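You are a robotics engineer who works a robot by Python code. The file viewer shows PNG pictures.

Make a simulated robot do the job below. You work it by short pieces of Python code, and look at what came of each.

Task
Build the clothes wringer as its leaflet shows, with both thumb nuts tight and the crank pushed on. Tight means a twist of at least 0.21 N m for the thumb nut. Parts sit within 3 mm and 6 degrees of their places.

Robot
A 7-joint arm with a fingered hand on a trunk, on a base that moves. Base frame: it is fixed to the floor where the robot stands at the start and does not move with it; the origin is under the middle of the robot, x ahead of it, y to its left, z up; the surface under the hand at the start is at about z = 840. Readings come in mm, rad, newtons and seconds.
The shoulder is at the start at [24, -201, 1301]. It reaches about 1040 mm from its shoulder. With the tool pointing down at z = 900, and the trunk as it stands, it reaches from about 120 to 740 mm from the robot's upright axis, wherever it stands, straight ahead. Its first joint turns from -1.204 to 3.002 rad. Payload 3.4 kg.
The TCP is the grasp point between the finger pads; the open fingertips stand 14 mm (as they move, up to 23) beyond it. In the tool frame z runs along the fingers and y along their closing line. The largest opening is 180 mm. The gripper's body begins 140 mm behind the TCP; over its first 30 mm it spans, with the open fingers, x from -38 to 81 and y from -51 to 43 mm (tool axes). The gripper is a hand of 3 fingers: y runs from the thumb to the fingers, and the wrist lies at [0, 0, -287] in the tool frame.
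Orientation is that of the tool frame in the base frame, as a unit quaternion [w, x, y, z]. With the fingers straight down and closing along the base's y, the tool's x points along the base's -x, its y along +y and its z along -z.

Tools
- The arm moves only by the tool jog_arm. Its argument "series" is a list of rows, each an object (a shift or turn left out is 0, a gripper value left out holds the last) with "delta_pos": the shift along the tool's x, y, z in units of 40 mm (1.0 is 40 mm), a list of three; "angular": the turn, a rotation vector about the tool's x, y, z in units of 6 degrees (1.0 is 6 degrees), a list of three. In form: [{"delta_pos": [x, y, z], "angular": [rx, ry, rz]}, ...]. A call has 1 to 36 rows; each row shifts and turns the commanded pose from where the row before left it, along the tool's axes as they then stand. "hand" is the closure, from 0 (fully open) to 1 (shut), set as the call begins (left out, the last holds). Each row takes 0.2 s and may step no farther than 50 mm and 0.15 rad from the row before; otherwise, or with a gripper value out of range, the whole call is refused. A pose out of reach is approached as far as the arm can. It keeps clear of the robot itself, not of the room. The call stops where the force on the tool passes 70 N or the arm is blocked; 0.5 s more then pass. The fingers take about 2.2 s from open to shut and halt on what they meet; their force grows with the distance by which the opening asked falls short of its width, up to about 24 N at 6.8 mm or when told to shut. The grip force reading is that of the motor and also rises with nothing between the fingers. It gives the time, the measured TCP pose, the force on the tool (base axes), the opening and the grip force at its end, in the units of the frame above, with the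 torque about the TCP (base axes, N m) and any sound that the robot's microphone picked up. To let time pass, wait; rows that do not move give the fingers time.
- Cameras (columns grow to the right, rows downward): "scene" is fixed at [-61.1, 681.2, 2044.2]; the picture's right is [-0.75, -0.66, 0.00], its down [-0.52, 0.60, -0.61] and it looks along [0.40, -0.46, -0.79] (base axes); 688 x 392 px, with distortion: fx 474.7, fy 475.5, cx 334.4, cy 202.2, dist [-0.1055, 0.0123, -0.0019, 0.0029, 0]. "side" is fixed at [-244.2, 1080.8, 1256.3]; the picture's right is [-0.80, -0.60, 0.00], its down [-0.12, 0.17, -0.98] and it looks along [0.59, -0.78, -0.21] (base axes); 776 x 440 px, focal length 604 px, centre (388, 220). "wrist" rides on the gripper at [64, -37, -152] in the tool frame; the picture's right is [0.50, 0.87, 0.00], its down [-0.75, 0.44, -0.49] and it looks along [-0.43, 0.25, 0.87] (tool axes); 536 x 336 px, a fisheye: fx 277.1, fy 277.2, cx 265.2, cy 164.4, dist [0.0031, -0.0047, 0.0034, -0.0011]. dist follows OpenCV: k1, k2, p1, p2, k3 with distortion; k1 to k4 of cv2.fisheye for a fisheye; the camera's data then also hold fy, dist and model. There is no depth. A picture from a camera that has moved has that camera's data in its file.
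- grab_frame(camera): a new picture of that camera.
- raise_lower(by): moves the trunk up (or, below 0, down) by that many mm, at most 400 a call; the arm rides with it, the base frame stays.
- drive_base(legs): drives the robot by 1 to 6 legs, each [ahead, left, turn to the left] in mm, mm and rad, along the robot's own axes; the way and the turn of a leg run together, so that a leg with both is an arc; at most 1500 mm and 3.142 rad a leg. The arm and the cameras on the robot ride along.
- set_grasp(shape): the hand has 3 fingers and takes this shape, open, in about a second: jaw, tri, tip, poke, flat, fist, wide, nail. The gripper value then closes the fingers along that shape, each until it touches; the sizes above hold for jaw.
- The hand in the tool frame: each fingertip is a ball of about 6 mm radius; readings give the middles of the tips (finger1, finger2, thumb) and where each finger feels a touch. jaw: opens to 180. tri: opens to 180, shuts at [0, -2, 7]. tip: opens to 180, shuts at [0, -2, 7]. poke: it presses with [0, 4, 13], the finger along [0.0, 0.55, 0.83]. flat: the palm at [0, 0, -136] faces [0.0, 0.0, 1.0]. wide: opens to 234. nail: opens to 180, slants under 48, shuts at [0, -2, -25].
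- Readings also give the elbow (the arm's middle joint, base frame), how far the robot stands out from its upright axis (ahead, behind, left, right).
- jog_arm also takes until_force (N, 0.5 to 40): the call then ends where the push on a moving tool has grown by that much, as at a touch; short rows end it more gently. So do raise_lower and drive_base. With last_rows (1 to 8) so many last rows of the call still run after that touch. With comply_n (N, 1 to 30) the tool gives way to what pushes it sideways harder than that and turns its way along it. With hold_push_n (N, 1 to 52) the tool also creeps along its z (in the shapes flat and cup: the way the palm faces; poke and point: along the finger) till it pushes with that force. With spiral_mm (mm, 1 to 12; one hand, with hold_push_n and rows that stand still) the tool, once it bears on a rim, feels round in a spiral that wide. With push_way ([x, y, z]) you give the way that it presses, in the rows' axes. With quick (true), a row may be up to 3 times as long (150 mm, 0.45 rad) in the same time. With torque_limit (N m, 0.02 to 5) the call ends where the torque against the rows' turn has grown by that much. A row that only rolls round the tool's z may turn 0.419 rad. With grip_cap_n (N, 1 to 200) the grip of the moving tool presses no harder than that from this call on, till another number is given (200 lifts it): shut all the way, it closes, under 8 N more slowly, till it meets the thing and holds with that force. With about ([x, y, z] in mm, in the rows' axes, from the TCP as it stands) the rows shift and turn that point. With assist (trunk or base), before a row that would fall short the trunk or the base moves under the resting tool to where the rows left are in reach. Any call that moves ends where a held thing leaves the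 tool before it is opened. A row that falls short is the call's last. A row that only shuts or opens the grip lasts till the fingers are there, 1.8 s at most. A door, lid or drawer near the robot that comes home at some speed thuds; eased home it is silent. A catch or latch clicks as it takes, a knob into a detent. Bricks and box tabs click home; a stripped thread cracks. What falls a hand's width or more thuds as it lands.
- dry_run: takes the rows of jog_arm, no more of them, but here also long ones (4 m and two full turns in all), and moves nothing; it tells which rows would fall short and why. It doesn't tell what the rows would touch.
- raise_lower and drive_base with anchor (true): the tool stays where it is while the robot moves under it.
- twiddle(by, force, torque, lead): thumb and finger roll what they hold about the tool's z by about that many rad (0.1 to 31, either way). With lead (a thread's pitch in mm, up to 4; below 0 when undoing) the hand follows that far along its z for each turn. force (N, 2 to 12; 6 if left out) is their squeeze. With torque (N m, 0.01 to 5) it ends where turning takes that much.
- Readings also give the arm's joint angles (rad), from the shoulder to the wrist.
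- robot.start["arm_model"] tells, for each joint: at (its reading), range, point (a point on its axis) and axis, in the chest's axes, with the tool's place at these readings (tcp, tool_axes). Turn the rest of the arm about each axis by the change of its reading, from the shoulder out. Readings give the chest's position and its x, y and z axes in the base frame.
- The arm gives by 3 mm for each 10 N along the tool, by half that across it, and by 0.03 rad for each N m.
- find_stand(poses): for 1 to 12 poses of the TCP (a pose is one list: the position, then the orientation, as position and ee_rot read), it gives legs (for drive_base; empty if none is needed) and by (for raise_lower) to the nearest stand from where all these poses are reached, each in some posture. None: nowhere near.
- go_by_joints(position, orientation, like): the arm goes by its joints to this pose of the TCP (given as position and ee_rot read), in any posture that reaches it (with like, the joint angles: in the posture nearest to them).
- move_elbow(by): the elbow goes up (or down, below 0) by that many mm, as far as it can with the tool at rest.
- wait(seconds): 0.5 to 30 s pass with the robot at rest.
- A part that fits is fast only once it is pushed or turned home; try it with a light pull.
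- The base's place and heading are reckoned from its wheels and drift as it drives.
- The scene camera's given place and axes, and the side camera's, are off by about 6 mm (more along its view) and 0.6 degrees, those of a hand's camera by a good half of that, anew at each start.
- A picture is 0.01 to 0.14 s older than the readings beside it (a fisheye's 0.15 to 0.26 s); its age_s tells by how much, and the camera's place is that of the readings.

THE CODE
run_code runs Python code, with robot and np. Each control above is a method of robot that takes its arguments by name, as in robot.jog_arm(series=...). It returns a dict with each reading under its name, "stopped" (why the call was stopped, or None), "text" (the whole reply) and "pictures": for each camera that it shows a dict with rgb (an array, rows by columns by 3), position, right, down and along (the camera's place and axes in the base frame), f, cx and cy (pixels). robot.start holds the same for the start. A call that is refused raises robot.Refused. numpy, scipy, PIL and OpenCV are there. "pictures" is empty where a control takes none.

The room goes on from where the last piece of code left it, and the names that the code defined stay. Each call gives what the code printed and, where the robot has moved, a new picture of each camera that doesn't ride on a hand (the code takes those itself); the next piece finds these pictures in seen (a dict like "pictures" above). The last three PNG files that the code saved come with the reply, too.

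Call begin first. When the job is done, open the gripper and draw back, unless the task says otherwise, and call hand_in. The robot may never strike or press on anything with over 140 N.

Request:
begin()

```text
The code runs in /workdir/runs/start0.
clock: 0.0
position: [369.6, -414.7, 1118.8]
ee_rot: [0.0, 0.0, 1.0, -0.001]
contact_force: [0.4, -0.8, 0.4]
wrist_torque: [-0.01, -0.02, -0.02]
width: 179.7
finger_force: 0.1
shape: jaw
fingertips: [[84.0, 48.1, 7.2], [-82.9, 48.2, 7.6], [-0.3, -96.1, 6.9]]
joint angles: [1.344, 1.546, -0.974, 2.323, 1.812, -1.838, -0.764]
elbow: [61.8, -583.4, 1309.1]
trunk travel left (down, up): [-407.0, 135.0]
robot x, y, heading: [3.2, -1.2, -0.002]
stands out: [463.0, 257.0, 239.0, 666.0]
chest position: [6.4, -7.9, 1300.2]
chest axes: [[0.9999, 0.0001, -0.0143], [0.0, 1.0, 0.0058], [0.0143, -0.0058, 0.9999]]
at 0 s; pictures: scene, side
```

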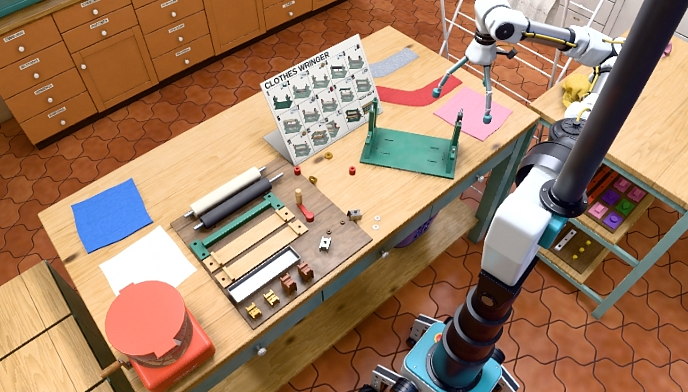

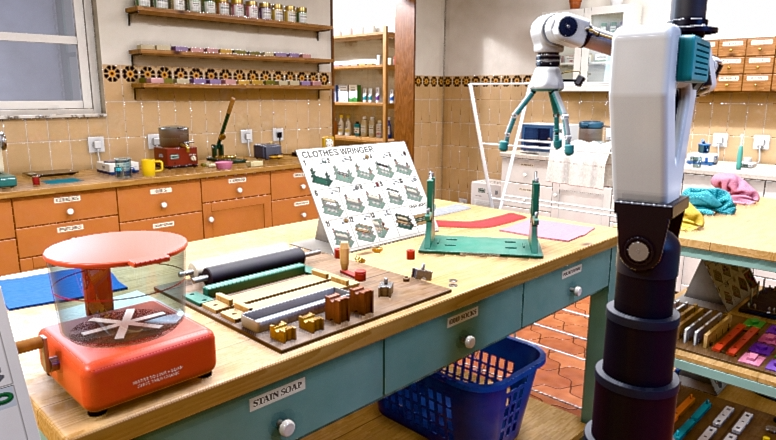

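```python
import time, cv2
from PIL import Image
print({k:v for k,v in robot.start.items() if k not in('pictures',)})
for c,p in robot.start['pictures'].items():
    print(c,{k:v for k,v in p.items() if k!='rgb'})
r=robot.grab_frame(camera='wrist')
print(r.keys()); print(r['text'])
p=r['pictures']['wrist'];print({k:v for k,v in p.items() if k!='rgb'})
Image.fromarray(p['rgb']).resize((1072,672),Image.LANCZOS).save('w.png')
Image.fromarray(robot.start['pictures']['scene']['rgb']).crop((150,20,500,340)).resize((1400,1280),Image.LANCZOS).save('s.png')
Image.fromarray(robot.start['pictures']['side']['rgb']).crop((140,120,580,360)).resize((1760,960),Image.LANCZOS).save('s2.png')
```

```text
{'stopped': None, 'text': 'clock: 0.0\nposition: [369.6, -414.7, 1118.8]\nee_rot: [0.0, 0.0, 1.0, -0.001]\ncontact_force: [0.4, -0.8, 0.4]\nwrist_torque: [-0.01, -0.02, -0.02]\nwidth: 179.7\nfinger_force: 0.1\nshape: jaw\nfingertips: [[84.0, 48.1, 7.2], [-82.9, 48.2, 7.6], [-0.3, -96.1, 6.9]]\njoint angles: [1.344, 1.546, -0.974, 2.323, 1.812, -1.838, -0.764]\nelbow: [61.8, -583.4, 1309.1]\ntrunk travel left (down, up): [-407.0, 135.0]\nrobot x, y, heading: [3.2, -1.2, -0.002]\nstands out: [463.0, 257.0, 239.0, 666.0]\nchest position: [6.4, -7.9, 1300.2]\nchest axes: [[0.9999, 0.0001, -0.0143], [0.0, 1.0, 0.0058], [0.0143, -0.0058, 0.9999]]', 'clock': 0.0, 'position': [369.6, -414.7, 1118.8], 'ee_rot': [0.0, 0.0, 1.0, -0.001], 'contact_force': [0.4, -0.8, 0.4], 'wrist_torque': [-0.01, -0.02, -0.02], 'width': 179.7, 'finger_force': 0.1, 'shape': 'jaw', 'fingertips': [[84.0, 48.1, 7.2], [-82.9, 48.2, 7.6], [-0.3, -96.1, 6.9]], 'joint angles': [1.344, 1.546, -0.974, 2.323, 1.812, -1.838, -0.764], 'elbow': [61.8, -583.4, 1309.1], 'trunk travel left (down, up)': [-407.0, 135.0], 'robot x, y, heading':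 [3.2, -1.2, -0.002], 'stands out': [463.0, 257.0, 239.0, 666.0], 'chest position': [6.4, -7.9, 1300.2], 'chest axes': [[0.9999, 0.0001, -0.0143], [0.0, 1.0, 0.0058], [0.0143, -0.0058, 0.9999]], 'arm_model': {'at': [1.34408, 1.54601, -0.9732, 2.32338, 1.81235, -1.83731, -0.76411], 'range': [[-1.15192, 2.96706], [-0.40143, 2.56563], [-2.56563, 2.56563], [0.03491, 2.51327], [-2.86234, 2.86234], [-2.00713, 2.00713], [-3.00197, 3.00197]], 'point': [[18.1, -118.5, 1.3], [18.1, -193.4, 1.7], [20.9, -308.8, 1.7], [57.2, -577.3, 13.5], [153.6, -520.7, 51.6], [361.8, -397.6, 117.0], [362.6, -398.2, 62.0]], 'axis': [[-0.0001, -1.0, 0.0058], [-0.2234, -0.0057, -0.9747], [0.0241, -0.9997, 0.0003], [-0.3636, -0.0085, 0.9315], [0.6633, 0.6998, 0.2653], [0.7221, -0.6915, 0.0187], [0.0149, -0.0115, -0.9998]], 'slides': [False, False, False, False, False, False, False], 'tcp': [366.1, -400.9, -170.2], 'tool_axes': [[-0.9999, -0.0004, -0.0149], [-0.0002, 0.9999, -0.0115], [0.0149, -0.0115, -0.9998]]}}
scene {'position': array([ -61.1,  681.2, 2044.2]), 'right': array([-0.7538, -0.6571,  0.    ]), 'down': array([-0.5205,  0.5971, -0.6104]), 'along': array([ 0.4011, -0.4601, -0.7921]), 'f': 474.7, 'cx': 334.4, 'cy': 202.2, 'fy': 475.5, 'dist': array([-0.1055,  0.0123, -0.0019,  0.0029,  0.    ]), 'model': 'radial', 'age_s': 0.084}
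wrist {'position': array([ 306.4, -451.5, 1270.9]), 'right': array([-5.002e-01,  8.659e-01,  1.000e-04]), 'down': array([0.7532, 0.435 , 0.4934]), 'along': array([ 0.4272,  0.2469, -0.8698]), 'f': 277.1, 'cx': 265.2, 'cy': 164.4, 'fy': 277.2, 'dist': array([ 0.0031, -0.0047,  0.0034, -0.0011]), 'model': 'fisheye', 'age_s': 0.183}
side {'position': array([-244.2, 1080.8, 1256.3]), 'right': array([-0.7999, -0.6001,  0.    ]), 'down': array([-0.124 ,  0.1653, -0.9784]), 'along': array([ 0.5872, -0.7826, -0.2067]), 'f': 604.4, 'cx': 388.0, 'cy': 220.0, 'age_s': 0.077}
dict_keys(['stopped', 'text', 'taken', 'pictures'])
taken
{'position': array([ 306.4, -451.5, 1270.9]), 'right': array([-5.002e-01,  8.659e-01,  1.000e-04]), 'down': array([0.7532, 0.435 , 0.4934]), 'along': array([ 0.4272,  0.2469, -0.8698]), 'f': 277.1, 'cx': 265.2, 'cy': 164.4, 'fy': 277.2, 'dist': array([ 0.0031, -0.0047,  0.0034, -0.0011]), 'model': 'fisheye', 'age_s': 0.183}
at 0 s; pictures: w.png, s.png, s2.png
```

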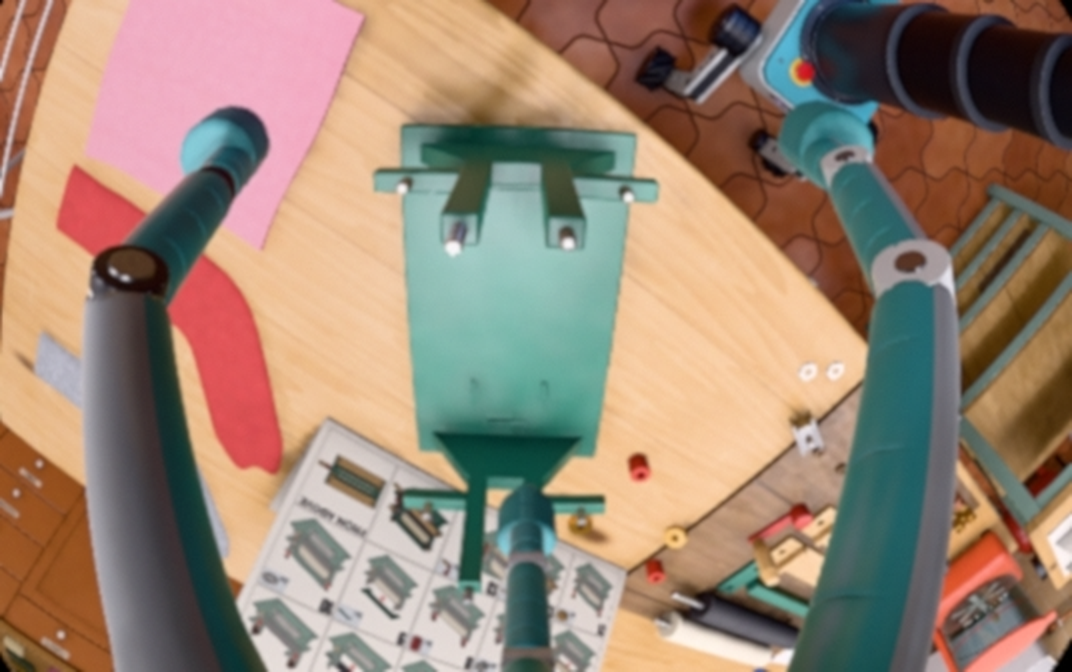

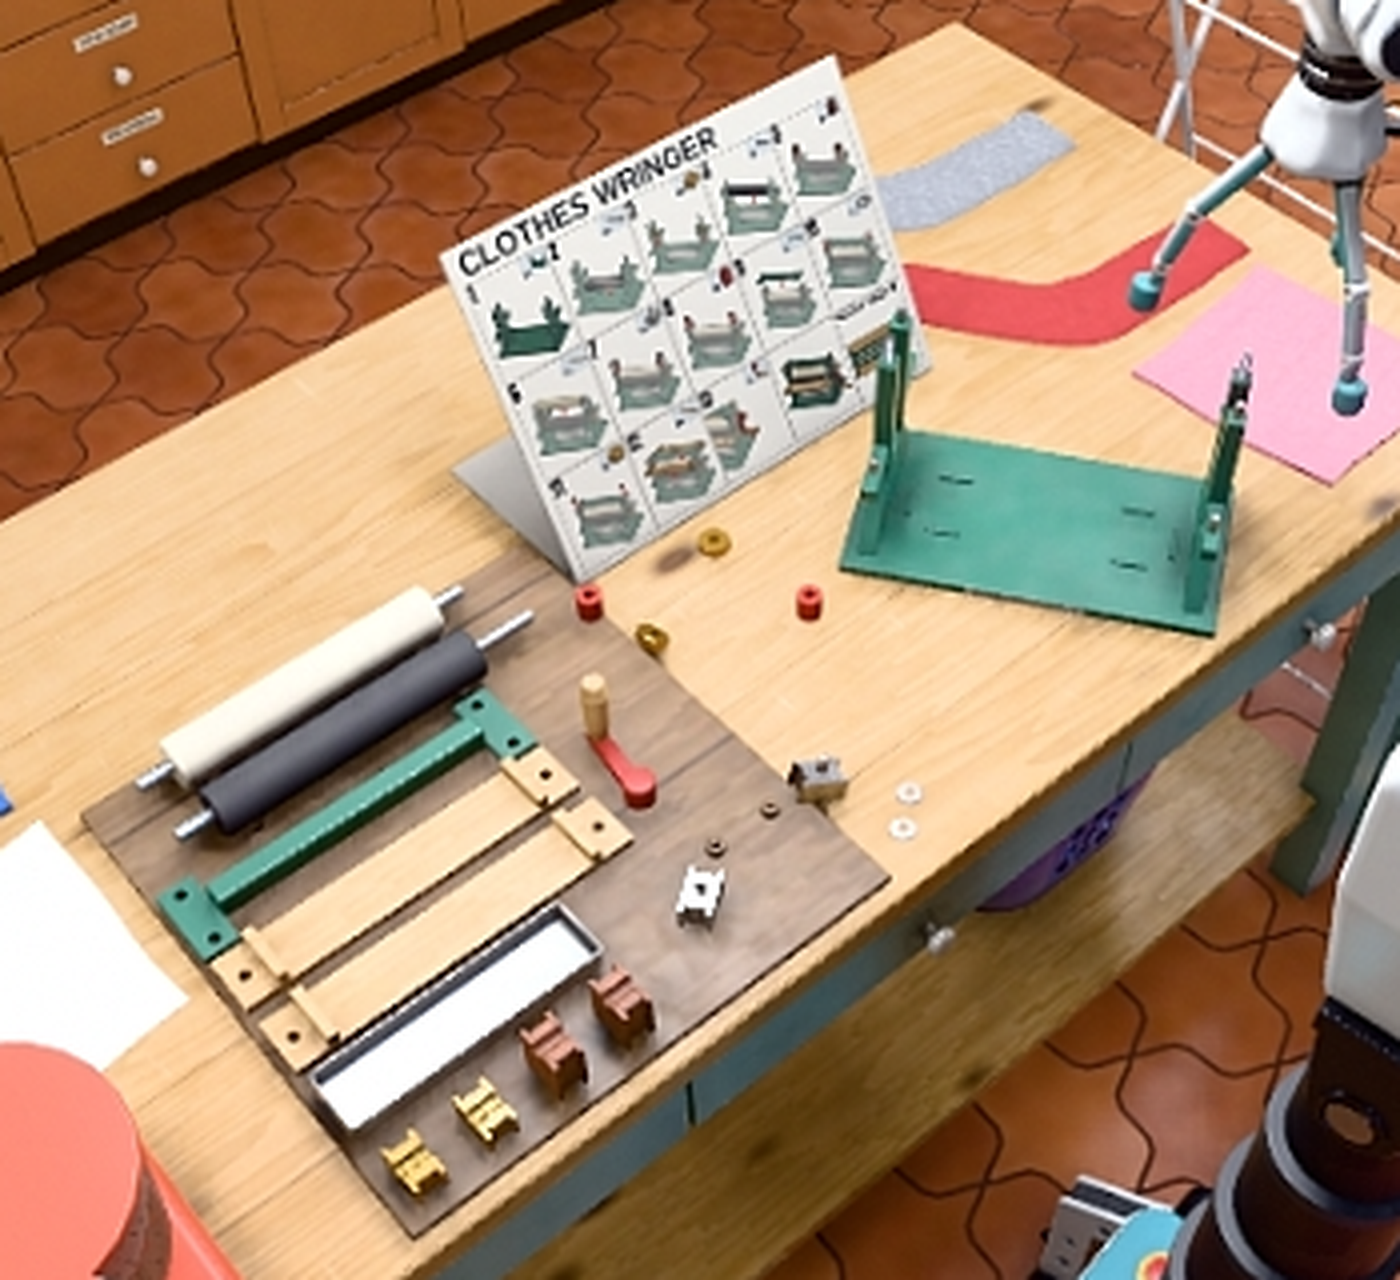

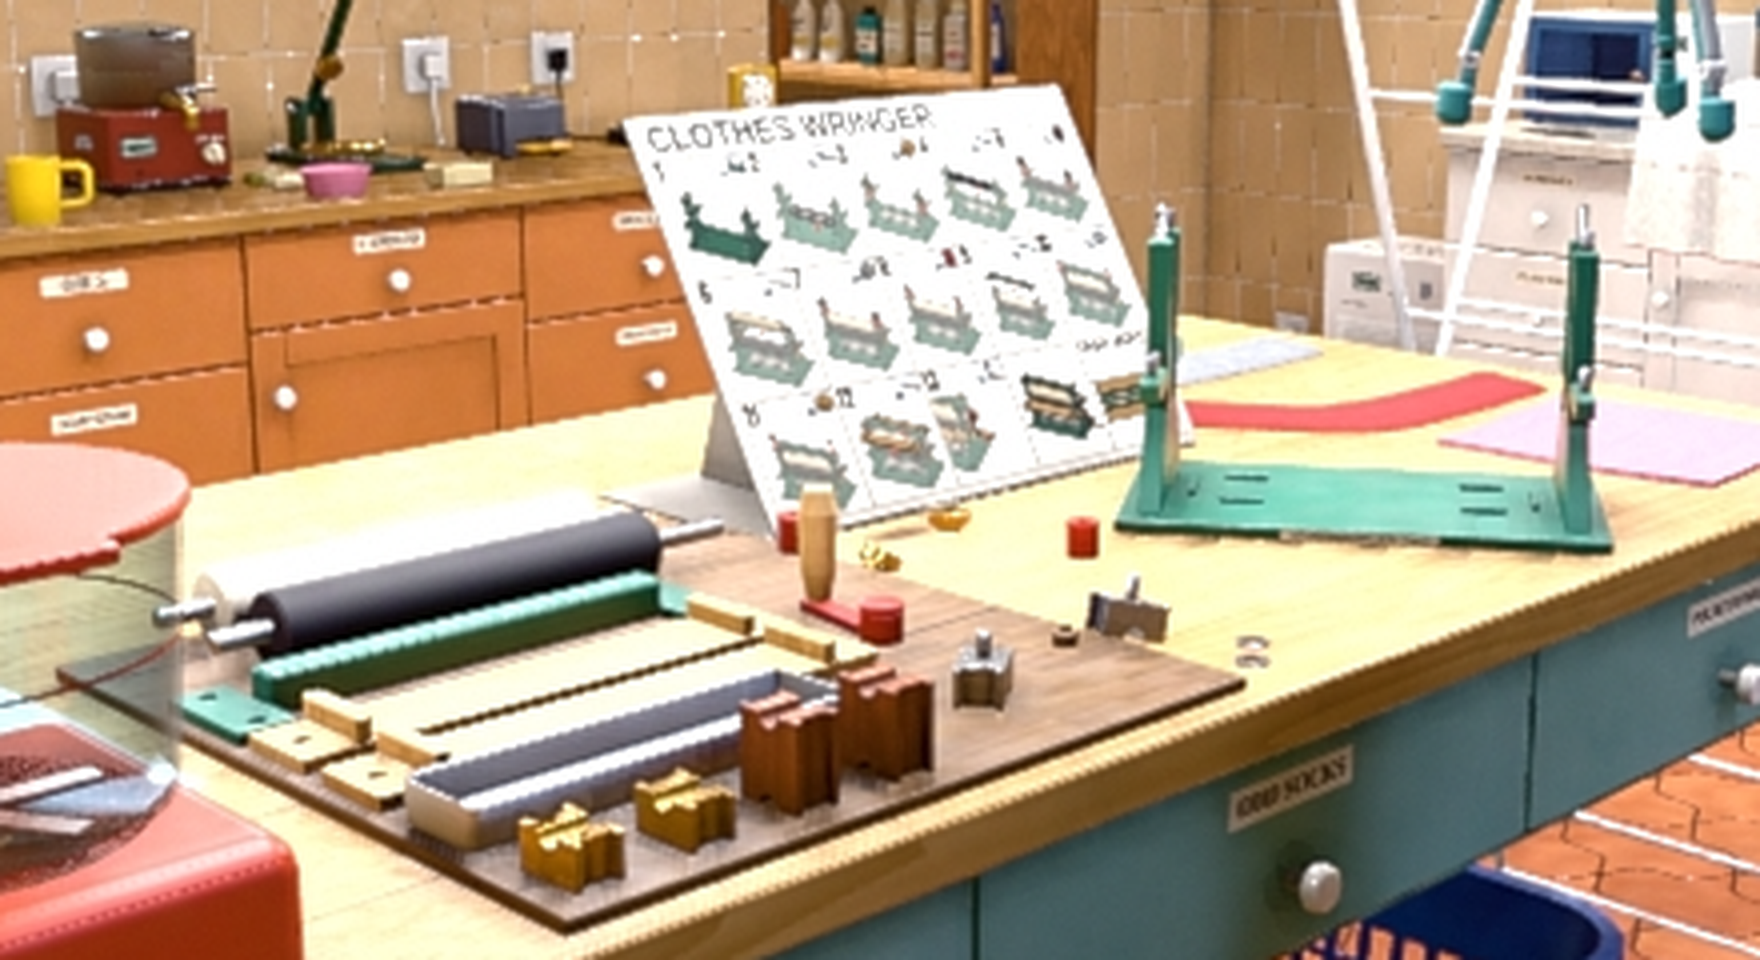

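```python
lib = r'''
import time, os, cv2, pickle
import numpy as np
from PIL import Image, ImageDraw
from scipy.spatial.transform import Rotation as Rot
np.set_printoptions(precision=2, suppress=True, linewidth=150)
def q2R(q): return Rot.from_quat([q[1],q[2],q[3],q[0]]).as_matrix()
def R2q(R):
    q=Rot.from_matrix(R).as_quat(); return [float(q[3]),float(q[0]),float(q[1]),float(q[2])]
def camR(p): return np.array([p['right'],p['down'],p['along']]).T
def KD(p):
    return np.array([[p['f'],0,p['cx']],[0,p.get('fy',p['f']),p['cy']],[0,0,1.]]), np.array(p.get('dist',np.zeros(5)),float)
def proj(p,X):
    X=np.atleast_2d(np.array(X,float)); Xc=(X-p['position'])@camR(p); K,D=KD(p)
    if p.get('model')=='fisheye':
        r=np.hypot(Xc[:,0],Xc[:,1])+1e-12; th=np.arctan2(r,Xc[:,2])
        td=th*(1+D[0]*th**2+D[1]*th**4+D[2]*th**6+D[3]*th**8)
        return np.c_[K[0,0]*td*Xc[:,0]/r+K[0,2],K[1,1]*td*Xc[:,1]/r+K[1,2]]
    return cv2.projectPoints(Xc.reshape(-1,1,3),np.zeros(3),np.zeros(3),K,D)[0].reshape(-1,2)
def ray(p,uv):
    K,D=KD(p); uv=np.array(uv,float).reshape(1,1,2)
    if p.get('model')=='fisheye': n=cv2.fisheye.undistortPoints(uv,K,D).ravel()
    else: n=cv2.undistortPoints(uv,K,D).ravel()
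    d=camR(p)@np.array([n[0],n[1],1.]); return d/np.linalg.norm(d)
def bp(p,uv,z):
    d=ray(p,uv); return p['position']+d*(z-p['position'][2])/d[2]
def tri(obs):
    A=np.zeros((3,3));b=np.zeros(3)
    for p,uv in obs:
        d=ray(p,uv);M=np.eye(3)-np.outer(d,d);A+=M;b+=M@p['position']
    X=np.linalg.solve(A,b)
    return X,[float(np.round(np.linalg.norm(proj(p,X)[0]-uv),1)) for p,uv in obs]
'''
open('lib.py','w').write(lib); exec(lib)
S0=robot.start['pictures']['scene'];D0=robot.start['pictures']['side']
def sc(u,v): return (150+u/4-0.375,20+v/4-0.375)
def sd(u,v): return (140+u/4-0.375,120+v/4-0.375)
for n,a,b in [('leafTL',(440,255),(625,118)),('leafTR',(833,57),(1058,86)),('leafBL',(578,582),(780,540)),('leafBR',(930,368),(1195,443)),('baseFL',(840,570),(1115,528)),('baseFR',(1215,632),(1613,550)),('matFL',(415,1235),(568,928)),('matFR',(890,880),(1245,684)),('spring',(809,598),(1083,525))]:
    print(n,tri([(S0,sc(*a)),(D0,sd(*b))]))
for n,a in dict(brass1=(412,1165),brass2=(487,1115),br1=(555,1060),br2=(622,1010),gr1=(700,900),gr2=(818,785),w1=(908,793),w2=(903,828),n1=(714,545),n2=(652,640),sp1=(590,605),sp2=(809,605),crank=(640,795),rollL=(140,785),rollR=(460,595),edge1=(400,1270),edge2=(1390,520)).items():
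    print(n,bp(S0,sc(*a),850))
```

```text
leafTL (array([ 902.3 ,  -56.02, 1108.52]), [2.6, 3.1])
leafTR (array([ 845.49, -469.47, 1106.74]), [2.5, 2.7])
leafBL (array([757.53, -38.72, 848.6 ]), [2.2, 2.9])
leafBR (array([ 701.58, -451.47,  844.56]), [2.6, 3.2])
baseFL (array([ 601.11, -194.28,  848.51]), [2.9, 3.7])
baseFR (array([ 323.38, -348.97,  845.99]), [3.0, 4.0])
matFL (array([434.13, 452.51, 846.53]), [2.3, 3.7])
matFR (array([374.19,  21.53, 845.81]), [2.8, 3.9])
spring (array([ 592.01, -142.86,  862.91]), [2.7, 3.5])
brass1 [466.4  415.68 850.  ]
brass2 [454.75 355.13 850.  ]
br1 [449.14 293.31 850.  ]
br2 [441.05 232.84 850.  ]
gr1 [461.   126.62 850.  ]
gr2 [462.22 -12.35 850.  ]
w1 [404.75 -52.25 850.  ]
w2 [387.35 -23.78 850.  ]
n1 [ 691.72 -149.48  850.  ]
n2 [659.43 -35.99 850.  ]
sp1 [724.68 -30.05 850.  ]
sp2 [ 586.35 -150.44  850.  ]
crank [559.97  85.58 850.  ]
rollL [863.24 338.58 850.  ]
rollR [815.47  33.94 850.  ]
edge1 [417.57 472.91 850.  ]
edge2 [ 265.68 -562.99  850.  ]
at 0 s; pictures: none, as the robot has not moved
```

```python
lib2 = r'''
ST={}
LOG=[]
def upd(r):
    if 'position' in r:
        ST['r']=r; ST['p']=np.array(r['position'],float); ST['R']=q2R(r['ee_rot'])
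    return r
def brief(r=None):
    r=r or ST['r']; R=q2R(r['ee_rot'])
    s=f"t={r['clock']} p={r['position']} z={R[:,2].round(3)} y={R[:,1].round(3)} F={r['contact_force']} T={r['wrist_torque']} w={r['width']} ff={r['finger_force']}"
    if r['stopped']: s+=' STOP:'+str(r['stopped'])
    known=('stopped','text','pictures','clock','position','ee_rot','contact_force','wrist_torque','width','finger_force','shape','fingertips','joint angles','elbow','trunk travel left (down, up)','robot x, y, heading','stands out','chest position','chest axes')
    ex={k:v for k,v in r.items() if k not in known}
    if ex: s+=' '+str(ex)
    print(s)
def mkrows(p0,R0,p1,R1,step=40.,astep=0.12,n=None):
    p0=np.array(p0,float);p1=np.array(p1,float)
    rv=Rot.from_matrix(R0.T@R1).as_rotvec()
    if n is None: n=int(max(1,np.ceil(np.linalg.norm(p1-p0)/step),np.ceil(np.linalg.norm(rv)/astep)))
    rows=[];R=R0.copy();dR=Rot.from_rotvec(rv/n).as_matrix()
    for i in range(n):
        rows.append({'delta_pos':[float(x) for x in R.T@((p1-p0)/n)/40.],'angular':[float(x) for x in rv/n/np.radians(6)]})
        R=R@dR
    return rows
def pathrows(wps,step=40.,astep=0.12):
    p,R=ST['p'],ST['R'];rows=[]
    for w in wps:
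        p1=np.array(w[0],float);R1=R if w[1] is None else w[1]
        rows+=mkrows(p,R,p1,R1,step,astep);p,R=p1,R1
    return rows
def jog(rows,**kw):
    for i in range(0,len(rows),36):
        r=upd(robot.jog_arm(series=rows[i:i+36],**kw))
        if r['stopped']: break
    return r
def go(p=None,R=None,step=40.,astep=0.12,quiet=False,**kw):
    p=ST['p'] if p is None else np.array(p,float); R=ST['R'] if R is None else R
    r=jog(mkrows(ST['p'],ST['R'],p,R,step,astep),**kw)
    if not quiet or r['stopped']: brief(r)
    return r
def dry(wps):
    rows=pathrows(wps,step=200,astep=0.5)
    r=robot.dry_run(series=rows); print(r['text']); return r
def Rdown(yaw_deg):
    # tool z down; tool y has heading yaw (deg) in the base frame
    a=np.radians(yaw_deg); y=np.array([np.cos(a),np.sin(a),0]); z=np.array([0,0,-1.]); return np.array([np.cross(y,z),y,z]).T
PIC={}
def snap(name=None,cam='wrist'):
    p=robot.grab_frame(camera=cam)['pictures'][cam]
    p['tcp']=ST['p'].copy();p['R']=ST['R'].copy();p['base']=ST['r']['robot x, y, heading']
    if name: PIC[name]=p; pickle.dump(p,open('pic_'+name+'.pkl','wb'))
    return p
def show(p,fn,box=None,s=2,rot=False):
    im=Image.fromarray(p['rgb'])
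    if box: im=im.crop(box)
    im=im.resize((int(im.width*s),int(im.height*s)),Image.BICUBIC)
    if rot: im=im.rotate(180)
    im.save(fn)
def rectify(p,O,U,V,w,h,s=3):
    # plane picture: pixel (i,j) -> O+U*i/s+V*j/s
    i,j=np.meshgrid(np.arange(int(w*s))/s,np.arange(int(h*s))/s)
    X=np.array(O)[None]+i.reshape(-1,1)*np.array(U)[None]+j.reshape(-1,1)*np.array(V)[None]
    uv=proj(p,X).astype(np.float32)
    return cv2.remap(p['rgb'],uv[:,0].reshape(i.shape),uv[:,1].reshape(i.shape),cv2.INTER_CUBIC)
def unit(v): v=np.array(v,float); return v/np.linalg.norm(v)
'''
open('lib2.py','w').write(lib2); exec(lib2)
upd(robot.start)
W0=robot.start['pictures']['wrist']
CAMP=ST['R'].T@(W0['position']-ST['p']); CAMR=ST['R'].T@camR(W0)
U_,_,V_=np.linalg.svd(CAMR);CAMR=U_@V_
print(CAMP,CAMR)
def campose(c,along,right):
    along=unit(along); right=unit(np.array(right)-along*np.dot(right,along)); C=np.array([right,np.cross(along,right),along]).T
    R=C@CAMR.T; return np.array(c)-R@CAMP,R
LO=np.array([902.3,-56,1108.5]);LU=unit([-56.4,-413,0]);LV=unit([-144.3,17.6,-261]);LN=np.cross(LV,LU);print(LN)
for c,al in [((LO+LU*208+LV*130)+LN*300,-LN)]:
    p,R=campose(c,al,-LU);print(p,R);dry([(p+[0,0,60],R),(p,R)])
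for nm,a,b in [('postL',(900,315),(1163,205)),('postR',(1246,358),(1585,205))]:
    print(nm,tri([(S0,sc(*a)),(D0,sd(*b))]))
```

```text
[  63.2   -37.1  -152.03] [[ 0.5  -0.75 -0.43]
 [ 0.87  0.43  0.25]
 [-0.   -0.49  0.87]]
[-0.87  0.12  0.49]
[ 691.96 -237.88 1048.97] [[-0.67  0.54  0.51]
 [ 0.6   0.8  -0.07]
 [-0.45  0.26 -0.85]]
every row is in reach
fingertips at the last pose, as now bent (base frame): [[667.0, -148.0, 1021.0], [777.0, -247.0, 1095.0], [644.0, -313.0, 1021.0]]
postL (array([ 630.44, -292.46, 1048.23]), [3.2, 3.7])
postR (array([ 390.11, -428.88, 1053.36]), [2.6, 3.1])
at 0 s; pictures: scene, side
```

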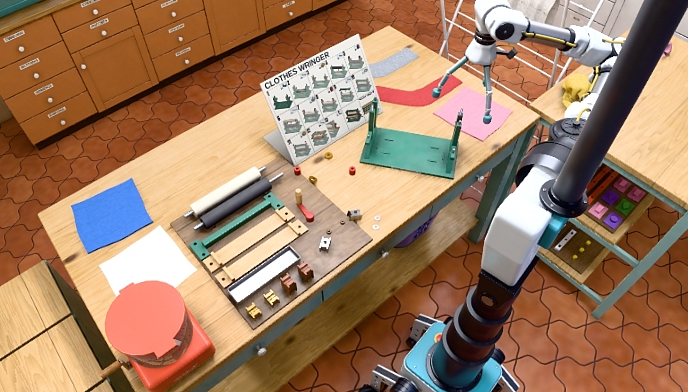

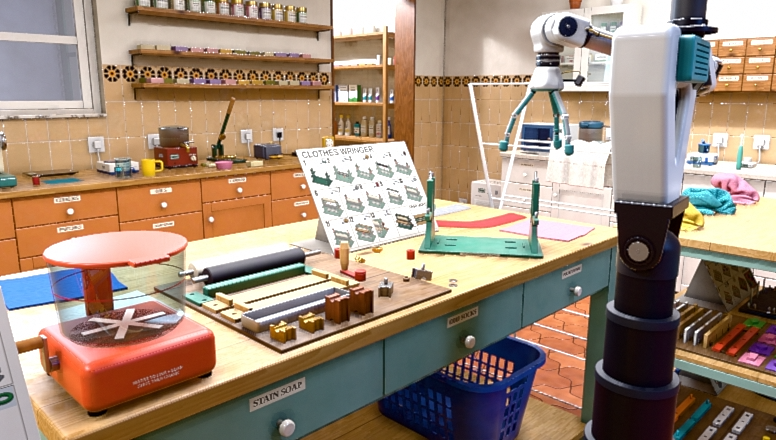

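```python
tgt=LO+LU*208+LV*130
c=tgt+unit([-0.72,0.1,0.69])*300
p,R=campose(c,tgt-c,-LU);print(p,R);dry([(p,R)])
```

```text
[ 709.04 -240.   1077.25] [[-0.75  0.59  0.29]
 [ 0.61  0.79 -0.04]
 [-0.25  0.14 -0.96]]
every row is in reach
fingertips at the last pose, as now bent (base frame): [[677.0, -150.0, 1059.0], [802.0, -251.0, 1101.0], [654.0, -314.0, 1059.0]]
at 0 s; pictures: scene, side
```

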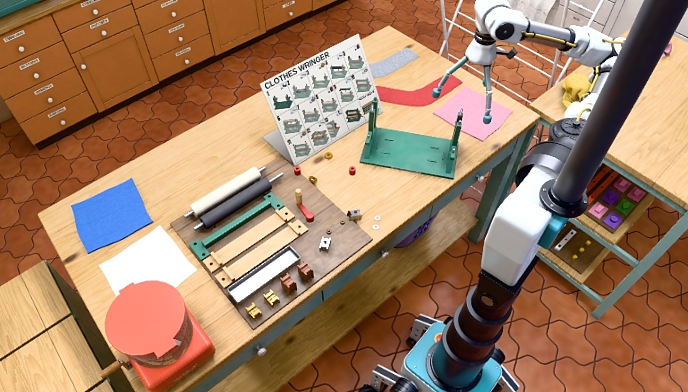

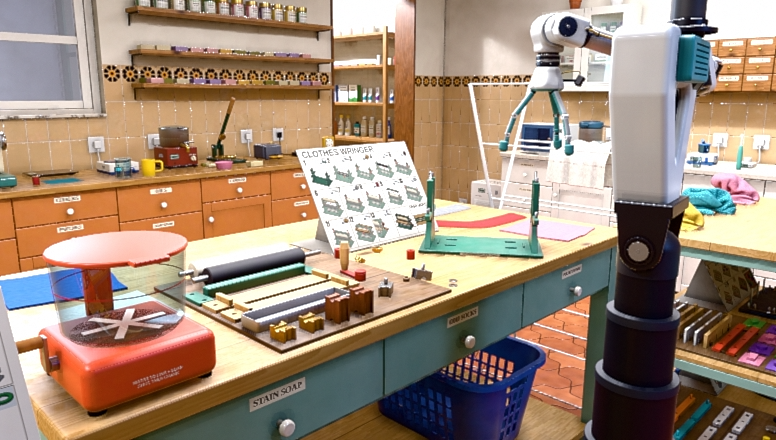

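```python
go([500,-300,1140],R)
go(p+[0,20,25],R)
print(ST['r']['joint angles'],ST['r']['elbow'])
w=snap('L0');show(w,'w.png',rot=True)
Image.fromarray(rectify(w,LO-10*LU-10*LV,LU,LV,440,320,3)).save('r.png')
```

```text
t=2.9 p=[499.8, -296.7, 1141.1] z=[ 0.29 -0.04 -0.96] y=[0.59 0.79 0.14] F=[-0.6, -0.2, 0.4] T=[-0.01, -0.01, 0.02] w=179.7 ff=0.1 {"joints allow a turn about the tool's z of": [2.793, -3.142]}
t=4.8 p=[708.2, -221.6, 1101.6] z=[ 0.29 -0.04 -0.96] y=[0.59 0.79 0.14] F=[0.6, -0.6, 0.5] T=[-0.03, -0.01, -0.05] w=179.7 ff=0.0 {"joints allow a turn about the tool's z of": [3.142, -2.967]}
[1.433, 0.665, -1.189, 1.627, 1.199, -1.714, -0.045] [345.6, -413.7, 1266.3]
at 5 s; pictures: scene, side, w.png, r.png
```

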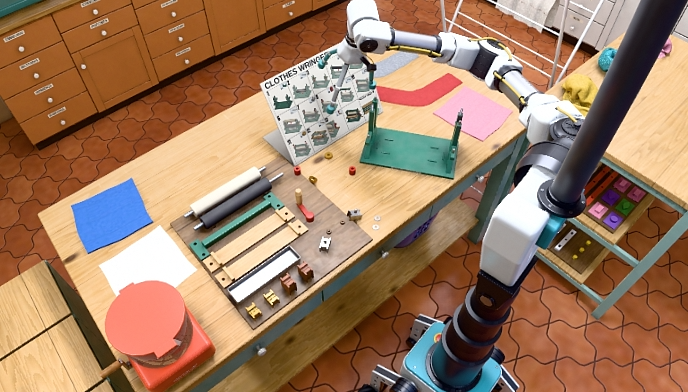

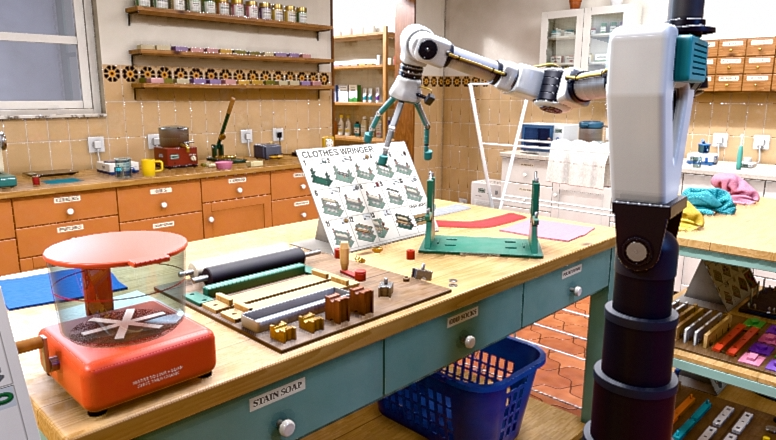

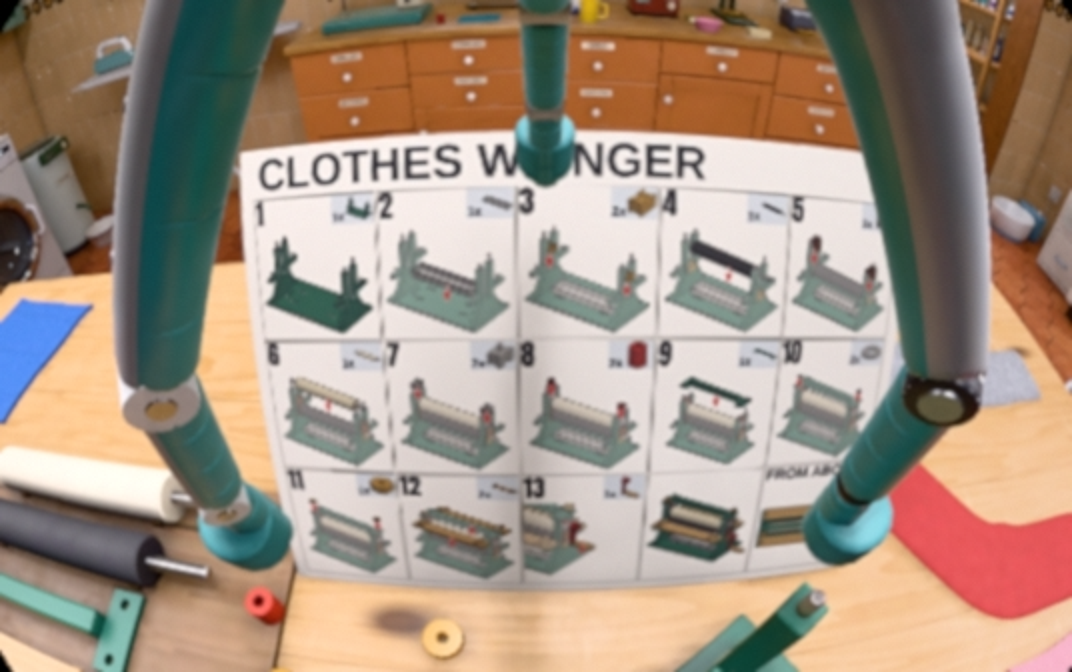

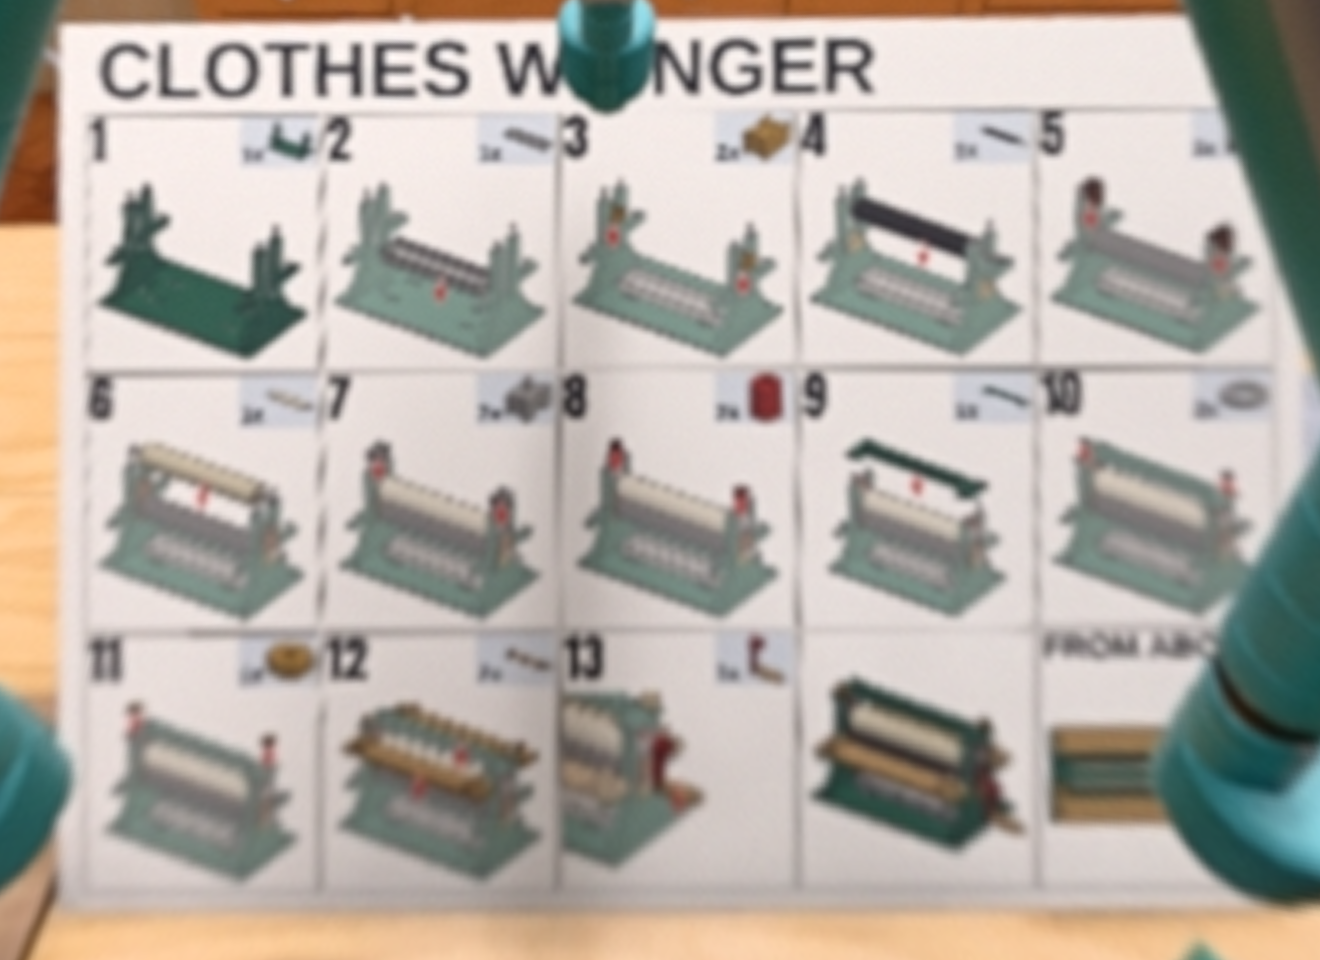

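```python
def seg(a,b,r,n=6): return [np.r_[np.array(a)+(np.array(b)-np.array(a))*t,r] for t in np.linspace(0,1,n)]
HOPEN=np.array(seg((28,20,-140),(75,44,-55),13)+seg((75,44,-55),(83,48,7),10)+seg((-28,20,-140),(-75,44,-55),13)+seg((-75,44,-55),(-83,48,7),10)+seg((0,-35,-140),(0,-88,-55),13)+seg((0,-88,-55),(0,-96,7),10))
HBODY=np.array(seg((0,0,-175),(0,0,-330),58)+[np.r_[64,-37,-165,28]])
LO=np.array([902.3,-56,1108.5])+LU*9+LV*(-3)
def clear_leaf(P,R,H):
    X=H[:,:3]@R.T+P; r=H[:,3]
    d=X-LO; u=d@LU; v=d@LV; n=d@LN
    du=np.maximum(np.maximum(-u,u-420),0);dv=np.maximum(np.maximum(-v,v-300),0)
    c1=(np.sqrt(du**2+dv**2+n**2)-r).min()
    if ((n<0)&(du==0)&(dv==0)).any(): c1=-50
    c2=1e9
    for a,b in [((630,-292),(605,-250)),((390,-429),(368,-390))]:
        for t in (-0.8,0,0.5,1,1.8):
            q=np.array(a)+(np.array(b)-np.array(a))*t; top=1052 if 0<=t<=1 else 960
            dz=np.maximum(X[:,2]-top,0); c2=min(c2,(np.sqrt(((X[:,:2]-q)**2).sum(1)+dz**2)-r-12).min())
    return min(c1,c2,(X[:,2]-r-880).min())
HALL=np.r_[HOPEN,HBODY]
def fakecam(P,R):
    C=R@CAMR; d=dict(W0); d.update(position=P+R@CAMP,right=C[:,0],down=C[:,1],along=C[:,2]); return d
rng=np.random.default_rng(0)
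R00=R.copy()
def score(x,pts):
    P=x[:3];R=Rot.from_rotvec(x[3:]).as_matrix()@R00
    cl=clear_leaf(P,R,HALL); cam=fakecam(P,R); uv=proj(cam,pts)
    pen=max(0,22-cl)*0.2
    # free zone of the picture
    pen+=(np.maximum(np.abs(uv[:,0]-266)-125,0).sum()+np.maximum(8-uv[:,1],0).sum()+np.maximum(uv[:,1]-238,0).sum())*0.03
    a=abs(np.cross(uv[2]-uv[0],uv[3]-uv[1]))/2
    pen+=max(0,np.linalg.norm(x[3:])-0.6)*3
    return np.sqrt(a)/85-pen
views=[]
from scipy.optimize import minimize
import warnings; warnings.filterwarnings('ignore')
for row in range(3):
  for col in range(5):
    pts=np.array([LO+LU*(10+79*(col+i))+LV*(30+86*(row+j)) for i,j in [(0,0),(1,0),(1,1),(0,1)]])
    best=None
    for k in range(3):
        x=np.r_[pts.mean(0)+LN*80+[0,0,40+30*k],0,0,0]; s=score(x,pts)
        for it in range(900):
            y=x+rng.normal(size=6)*np.r_[8,8,8,.04,.04,.04]*rng.choice([0.3,1,2]); t=score(y,pts)
            if t>s:x,s=y,t
        if best is None or s>best[0]: best=(s,x)
    s,x=best;Rv=Rot.from_rotvec(x[3:]).as_matrix()@R00
    views.append((x[:3],Rv));print(row*5+col+1,round(s,2),x,round(clear_leaf(x[:3],Rv,HALL)))
```

```text
1 1.72 [ 885.87 -128.15 1043.91   -0.38   -0.18   -0.39] 22
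2 1.43 [ 844.93 -191.4  1058.79   -0.03   -0.12    0.01] 22
3 1.44 [ 836.47 -264.02 1058.45    0.07   -0.11   -0.05] 22
4 1.44 [ 827.56 -351.36 1058.79   -0.08   -0.03    0.04] 22
5 1.59 [ 837.45 -419.75 1048.86    0.     -0.07    0.35] 22
6 1.22 [ 794.42  -98.54 1041.03   -0.12   -0.59    0.03] 22
7 1.2 [ 778.79 -159.9  1031.25   -0.17   -0.56    0.11] 22
8 1.2 [ 771.84 -259.93 1045.34   -0.22   -0.54   -0.14] 22
9 1.22 [ 754.38 -378.78 1044.89   -0.18   -0.52   -0.22] 22
10 1.24 [ 736.13 -462.65 1013.7     0.03   -0.52   -0.3 ] 23
11 1.24 [757.14 -55.74 956.26  -0.05  -0.38   0.45] 22
12 1.22 [ 744.48 -155.25  966.97    0.01   -0.59    0.09] 22
13 0.96 [ 703.6  -308.95 1000.13   -0.17   -0.19   -0.09] 23
14 1.02 [ 721.9  -302.65 1004.59    0.06   -0.37   -0.09] 22
15 1.04 [ 659.28 -379.95  948.76    0.16   -0.02    0.48] 23
at 5 s; pictures: none, as the robot has not moved
```

```python
_old=clear_leaf
def clear_leaf(P,R,H):
    X=H[:,:3]@R.T+P
    return min(_old(P,R,H),((X-LO)@LN-H[:,3]).min())
views=[]
for row in range(3):
  for col in range(5):
    pts=np.array([LO+LU*(10+79*(col+i))+LV*(30+86*(row+j)) for i,j in [(0,0),(1,0),(1,1),(0,1)]])
    best=None
    for k in range(3):
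        x=np.r_[pts.mean(0)+LN*80+[0,0,40+30*k],0,0,0]; s=score(x,pts)
        for it in range(900):
            y=x+rng.normal(size=6)*np.r_[8,8,8,.04,.04,.04]*rng.choice([0.3,1,2]); t=score(y,pts)
            if t>s:x,s=y,t
        if best is None or s>best[0]: best=(s,x)
    s,x=best;Rv=Rot.from_rotvec(x[3:]).as_matrix()@R00
    views.append((x[:3],Rv));print(row*5+col+1,round(s,2),x,round(clear_leaf(x[:3],Rv,HALL)))
def pathclear(p0,R0,p1,R1,fn):
    rv=Rot.from_matrix(R0.T@R1).as_rotvec()
    return min(fn(p0+(p1-p0)*t,R0@Rot.from_rotvec(rv*t).as_matrix(),HALL) for t in np.linspace(0,1,25))
order=[0,1,2,3,4,9,8,7,6,5,10,11]
a=(ST['p'],ST['R'])
for i in order:
    print(i+1,round(pathclear(*a,*views[i],clear_leaf)));a=views[i]
```

```text
1 1.22 [ 820.96 -146.54 1108.27   -0.21   -0.51   -0.24] 22
2 1.22 [ 814.05 -227.08 1114.53   -0.22   -0.52   -0.18] 22
3 1.22 [ 798.64 -298.33 1102.17   -0.17   -0.53   -0.22] 22
4 1.21 [ 785.69 -376.82 1104.63   -0.19   -0.47   -0.32] 22
5 1.22 [ 787.4  -444.27 1115.51   -0.11   -0.55   -0.19] 22
6 1.21 [ 780.31 -126.4  1028.83   -0.23   -0.53   -0.16] 22
7 1.22 [ 782.27 -180.06 1040.05   -0.11   -0.59   -0.03] 23
8 1.19 [ 778.1  -211.91 1052.34    0.08   -0.53    0.18] 22
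9 1.19 [ 754.9  -290.45 1030.24   -0.13   -0.48    0.34] 23
10 1.21 [ 752.57 -401.15 1043.91    0.04   -0.59    0.05] 23
11 1.2 [748.64 -54.6  961.87   0.02  -0.48   0.36] 22
12 1.22 [ 744.35 -131.31  965.68    0.03   -0.56    0.22] 22
13 0.99 [ 726.58 -285.85 1010.11   -0.19   -0.33    0.18] 22
14 1.02 [ 721.24 -301.99 1007.74    0.2    -0.38   -0.09] 22
15 1.15 [ 693.55 -455.72  973.05   -0.08   -0.41   -0.35] 22
1 16
2 22
3 22
4 22
5 22
10 22
9 14
8 14
7 22
6 22
11 20
12 22
at 5 s; pictures: none, as the robot has not moved
```

```python
def cell(i,n=3,s=7):
    row,col=divmod(i,5); ims=[]
    w=snap('cell%d'%i)
    acc=w['rgb'].astype(float)
    for k in range(n-1): acc+=snap()['rgb']
    w2=dict(w); w2['rgb']=(acc/n).astype(np.float32)
    im=rectify(w2,LO+LU*(4+79*col)+LV*(26+86*row),LU,LV,92,96,s)
    g=cv2.GaussianBlur(im,(0,0),5); im=np.clip(im+1.3*(im-g),0,255)
    return im.astype(np.uint8)
CELL={}
for i in [0,1,2,3,4]:
    r=go(*views[i],step=30,astep=0.08)
    if r['stopped']:break
    CELL[i]=cell(i)
Image.fromarray(np.hstack([CELL[i] for i in (0,1,2)])).save('a.png')
Image.fromarray(np.hstack([CELL[i] for i in (3,4)])).save('b.png')
```

```text
t=7.0 p=[822.2, -145.8, 1110.2] z=[ 0.66 -0.34 -0.67] y=[0.66 0.69 0.3 ] F=[-0.7, -0.3, -0.1] T=[0.0, -0.01, 0.0] w=179.7 ff=0.1 {"joints allow a turn about the tool's z of": [3.491, -3.84]}
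t=9.1 p=[815.2, -229.8, 1112.8] z=[ 0.69 -0.32 -0.65] y=[0.61 0.73 0.29] F=[-0.3, -0.3, -0.2] T=[0.01, 0.01, 0.01] w=179.7 ff=0.1 {"joints allow a turn about the tool's z of": [3.84, -3.665]}
t=11.1 p=[797.4, -295.7, 1102.5] z=[ 0.69 -0.3  -0.66] y=[0.63 0.7  0.34] F=[0.2, 0.0, -0.5] T=[-0.01, 0.0, 0.01] w=179.7 ff=0.1 {"joints allow a turn about the tool's z of": [4.014, -3.84]}
t=12.3 p=[785.2, -376.2, 1103.6] z=[ 0.62 -0.35 -0.7 ] y=[0.71 0.63 0.32] F=[0.0, -0.6, 0.4] T=[0.01, -0.05, -0.01] w=179.7 ff=0.0 {"joints allow a turn about the tool's z of": [4.014, -3.491]}
t=13.5 p=[788.8, -446.0, 1117.0] z=[ 0.72 -0.24 -0.65] y=[0.59 0.7  0.39] F=[1.3, -1.3, 0.2] T=[0.01, 0.04, 0.0] w=179.7 ff=0.1 {"joints allow a turn about the tool's z of": [4.712, -3.316]}
at 13 s; pictures: scene, side, a.png, b.png
```

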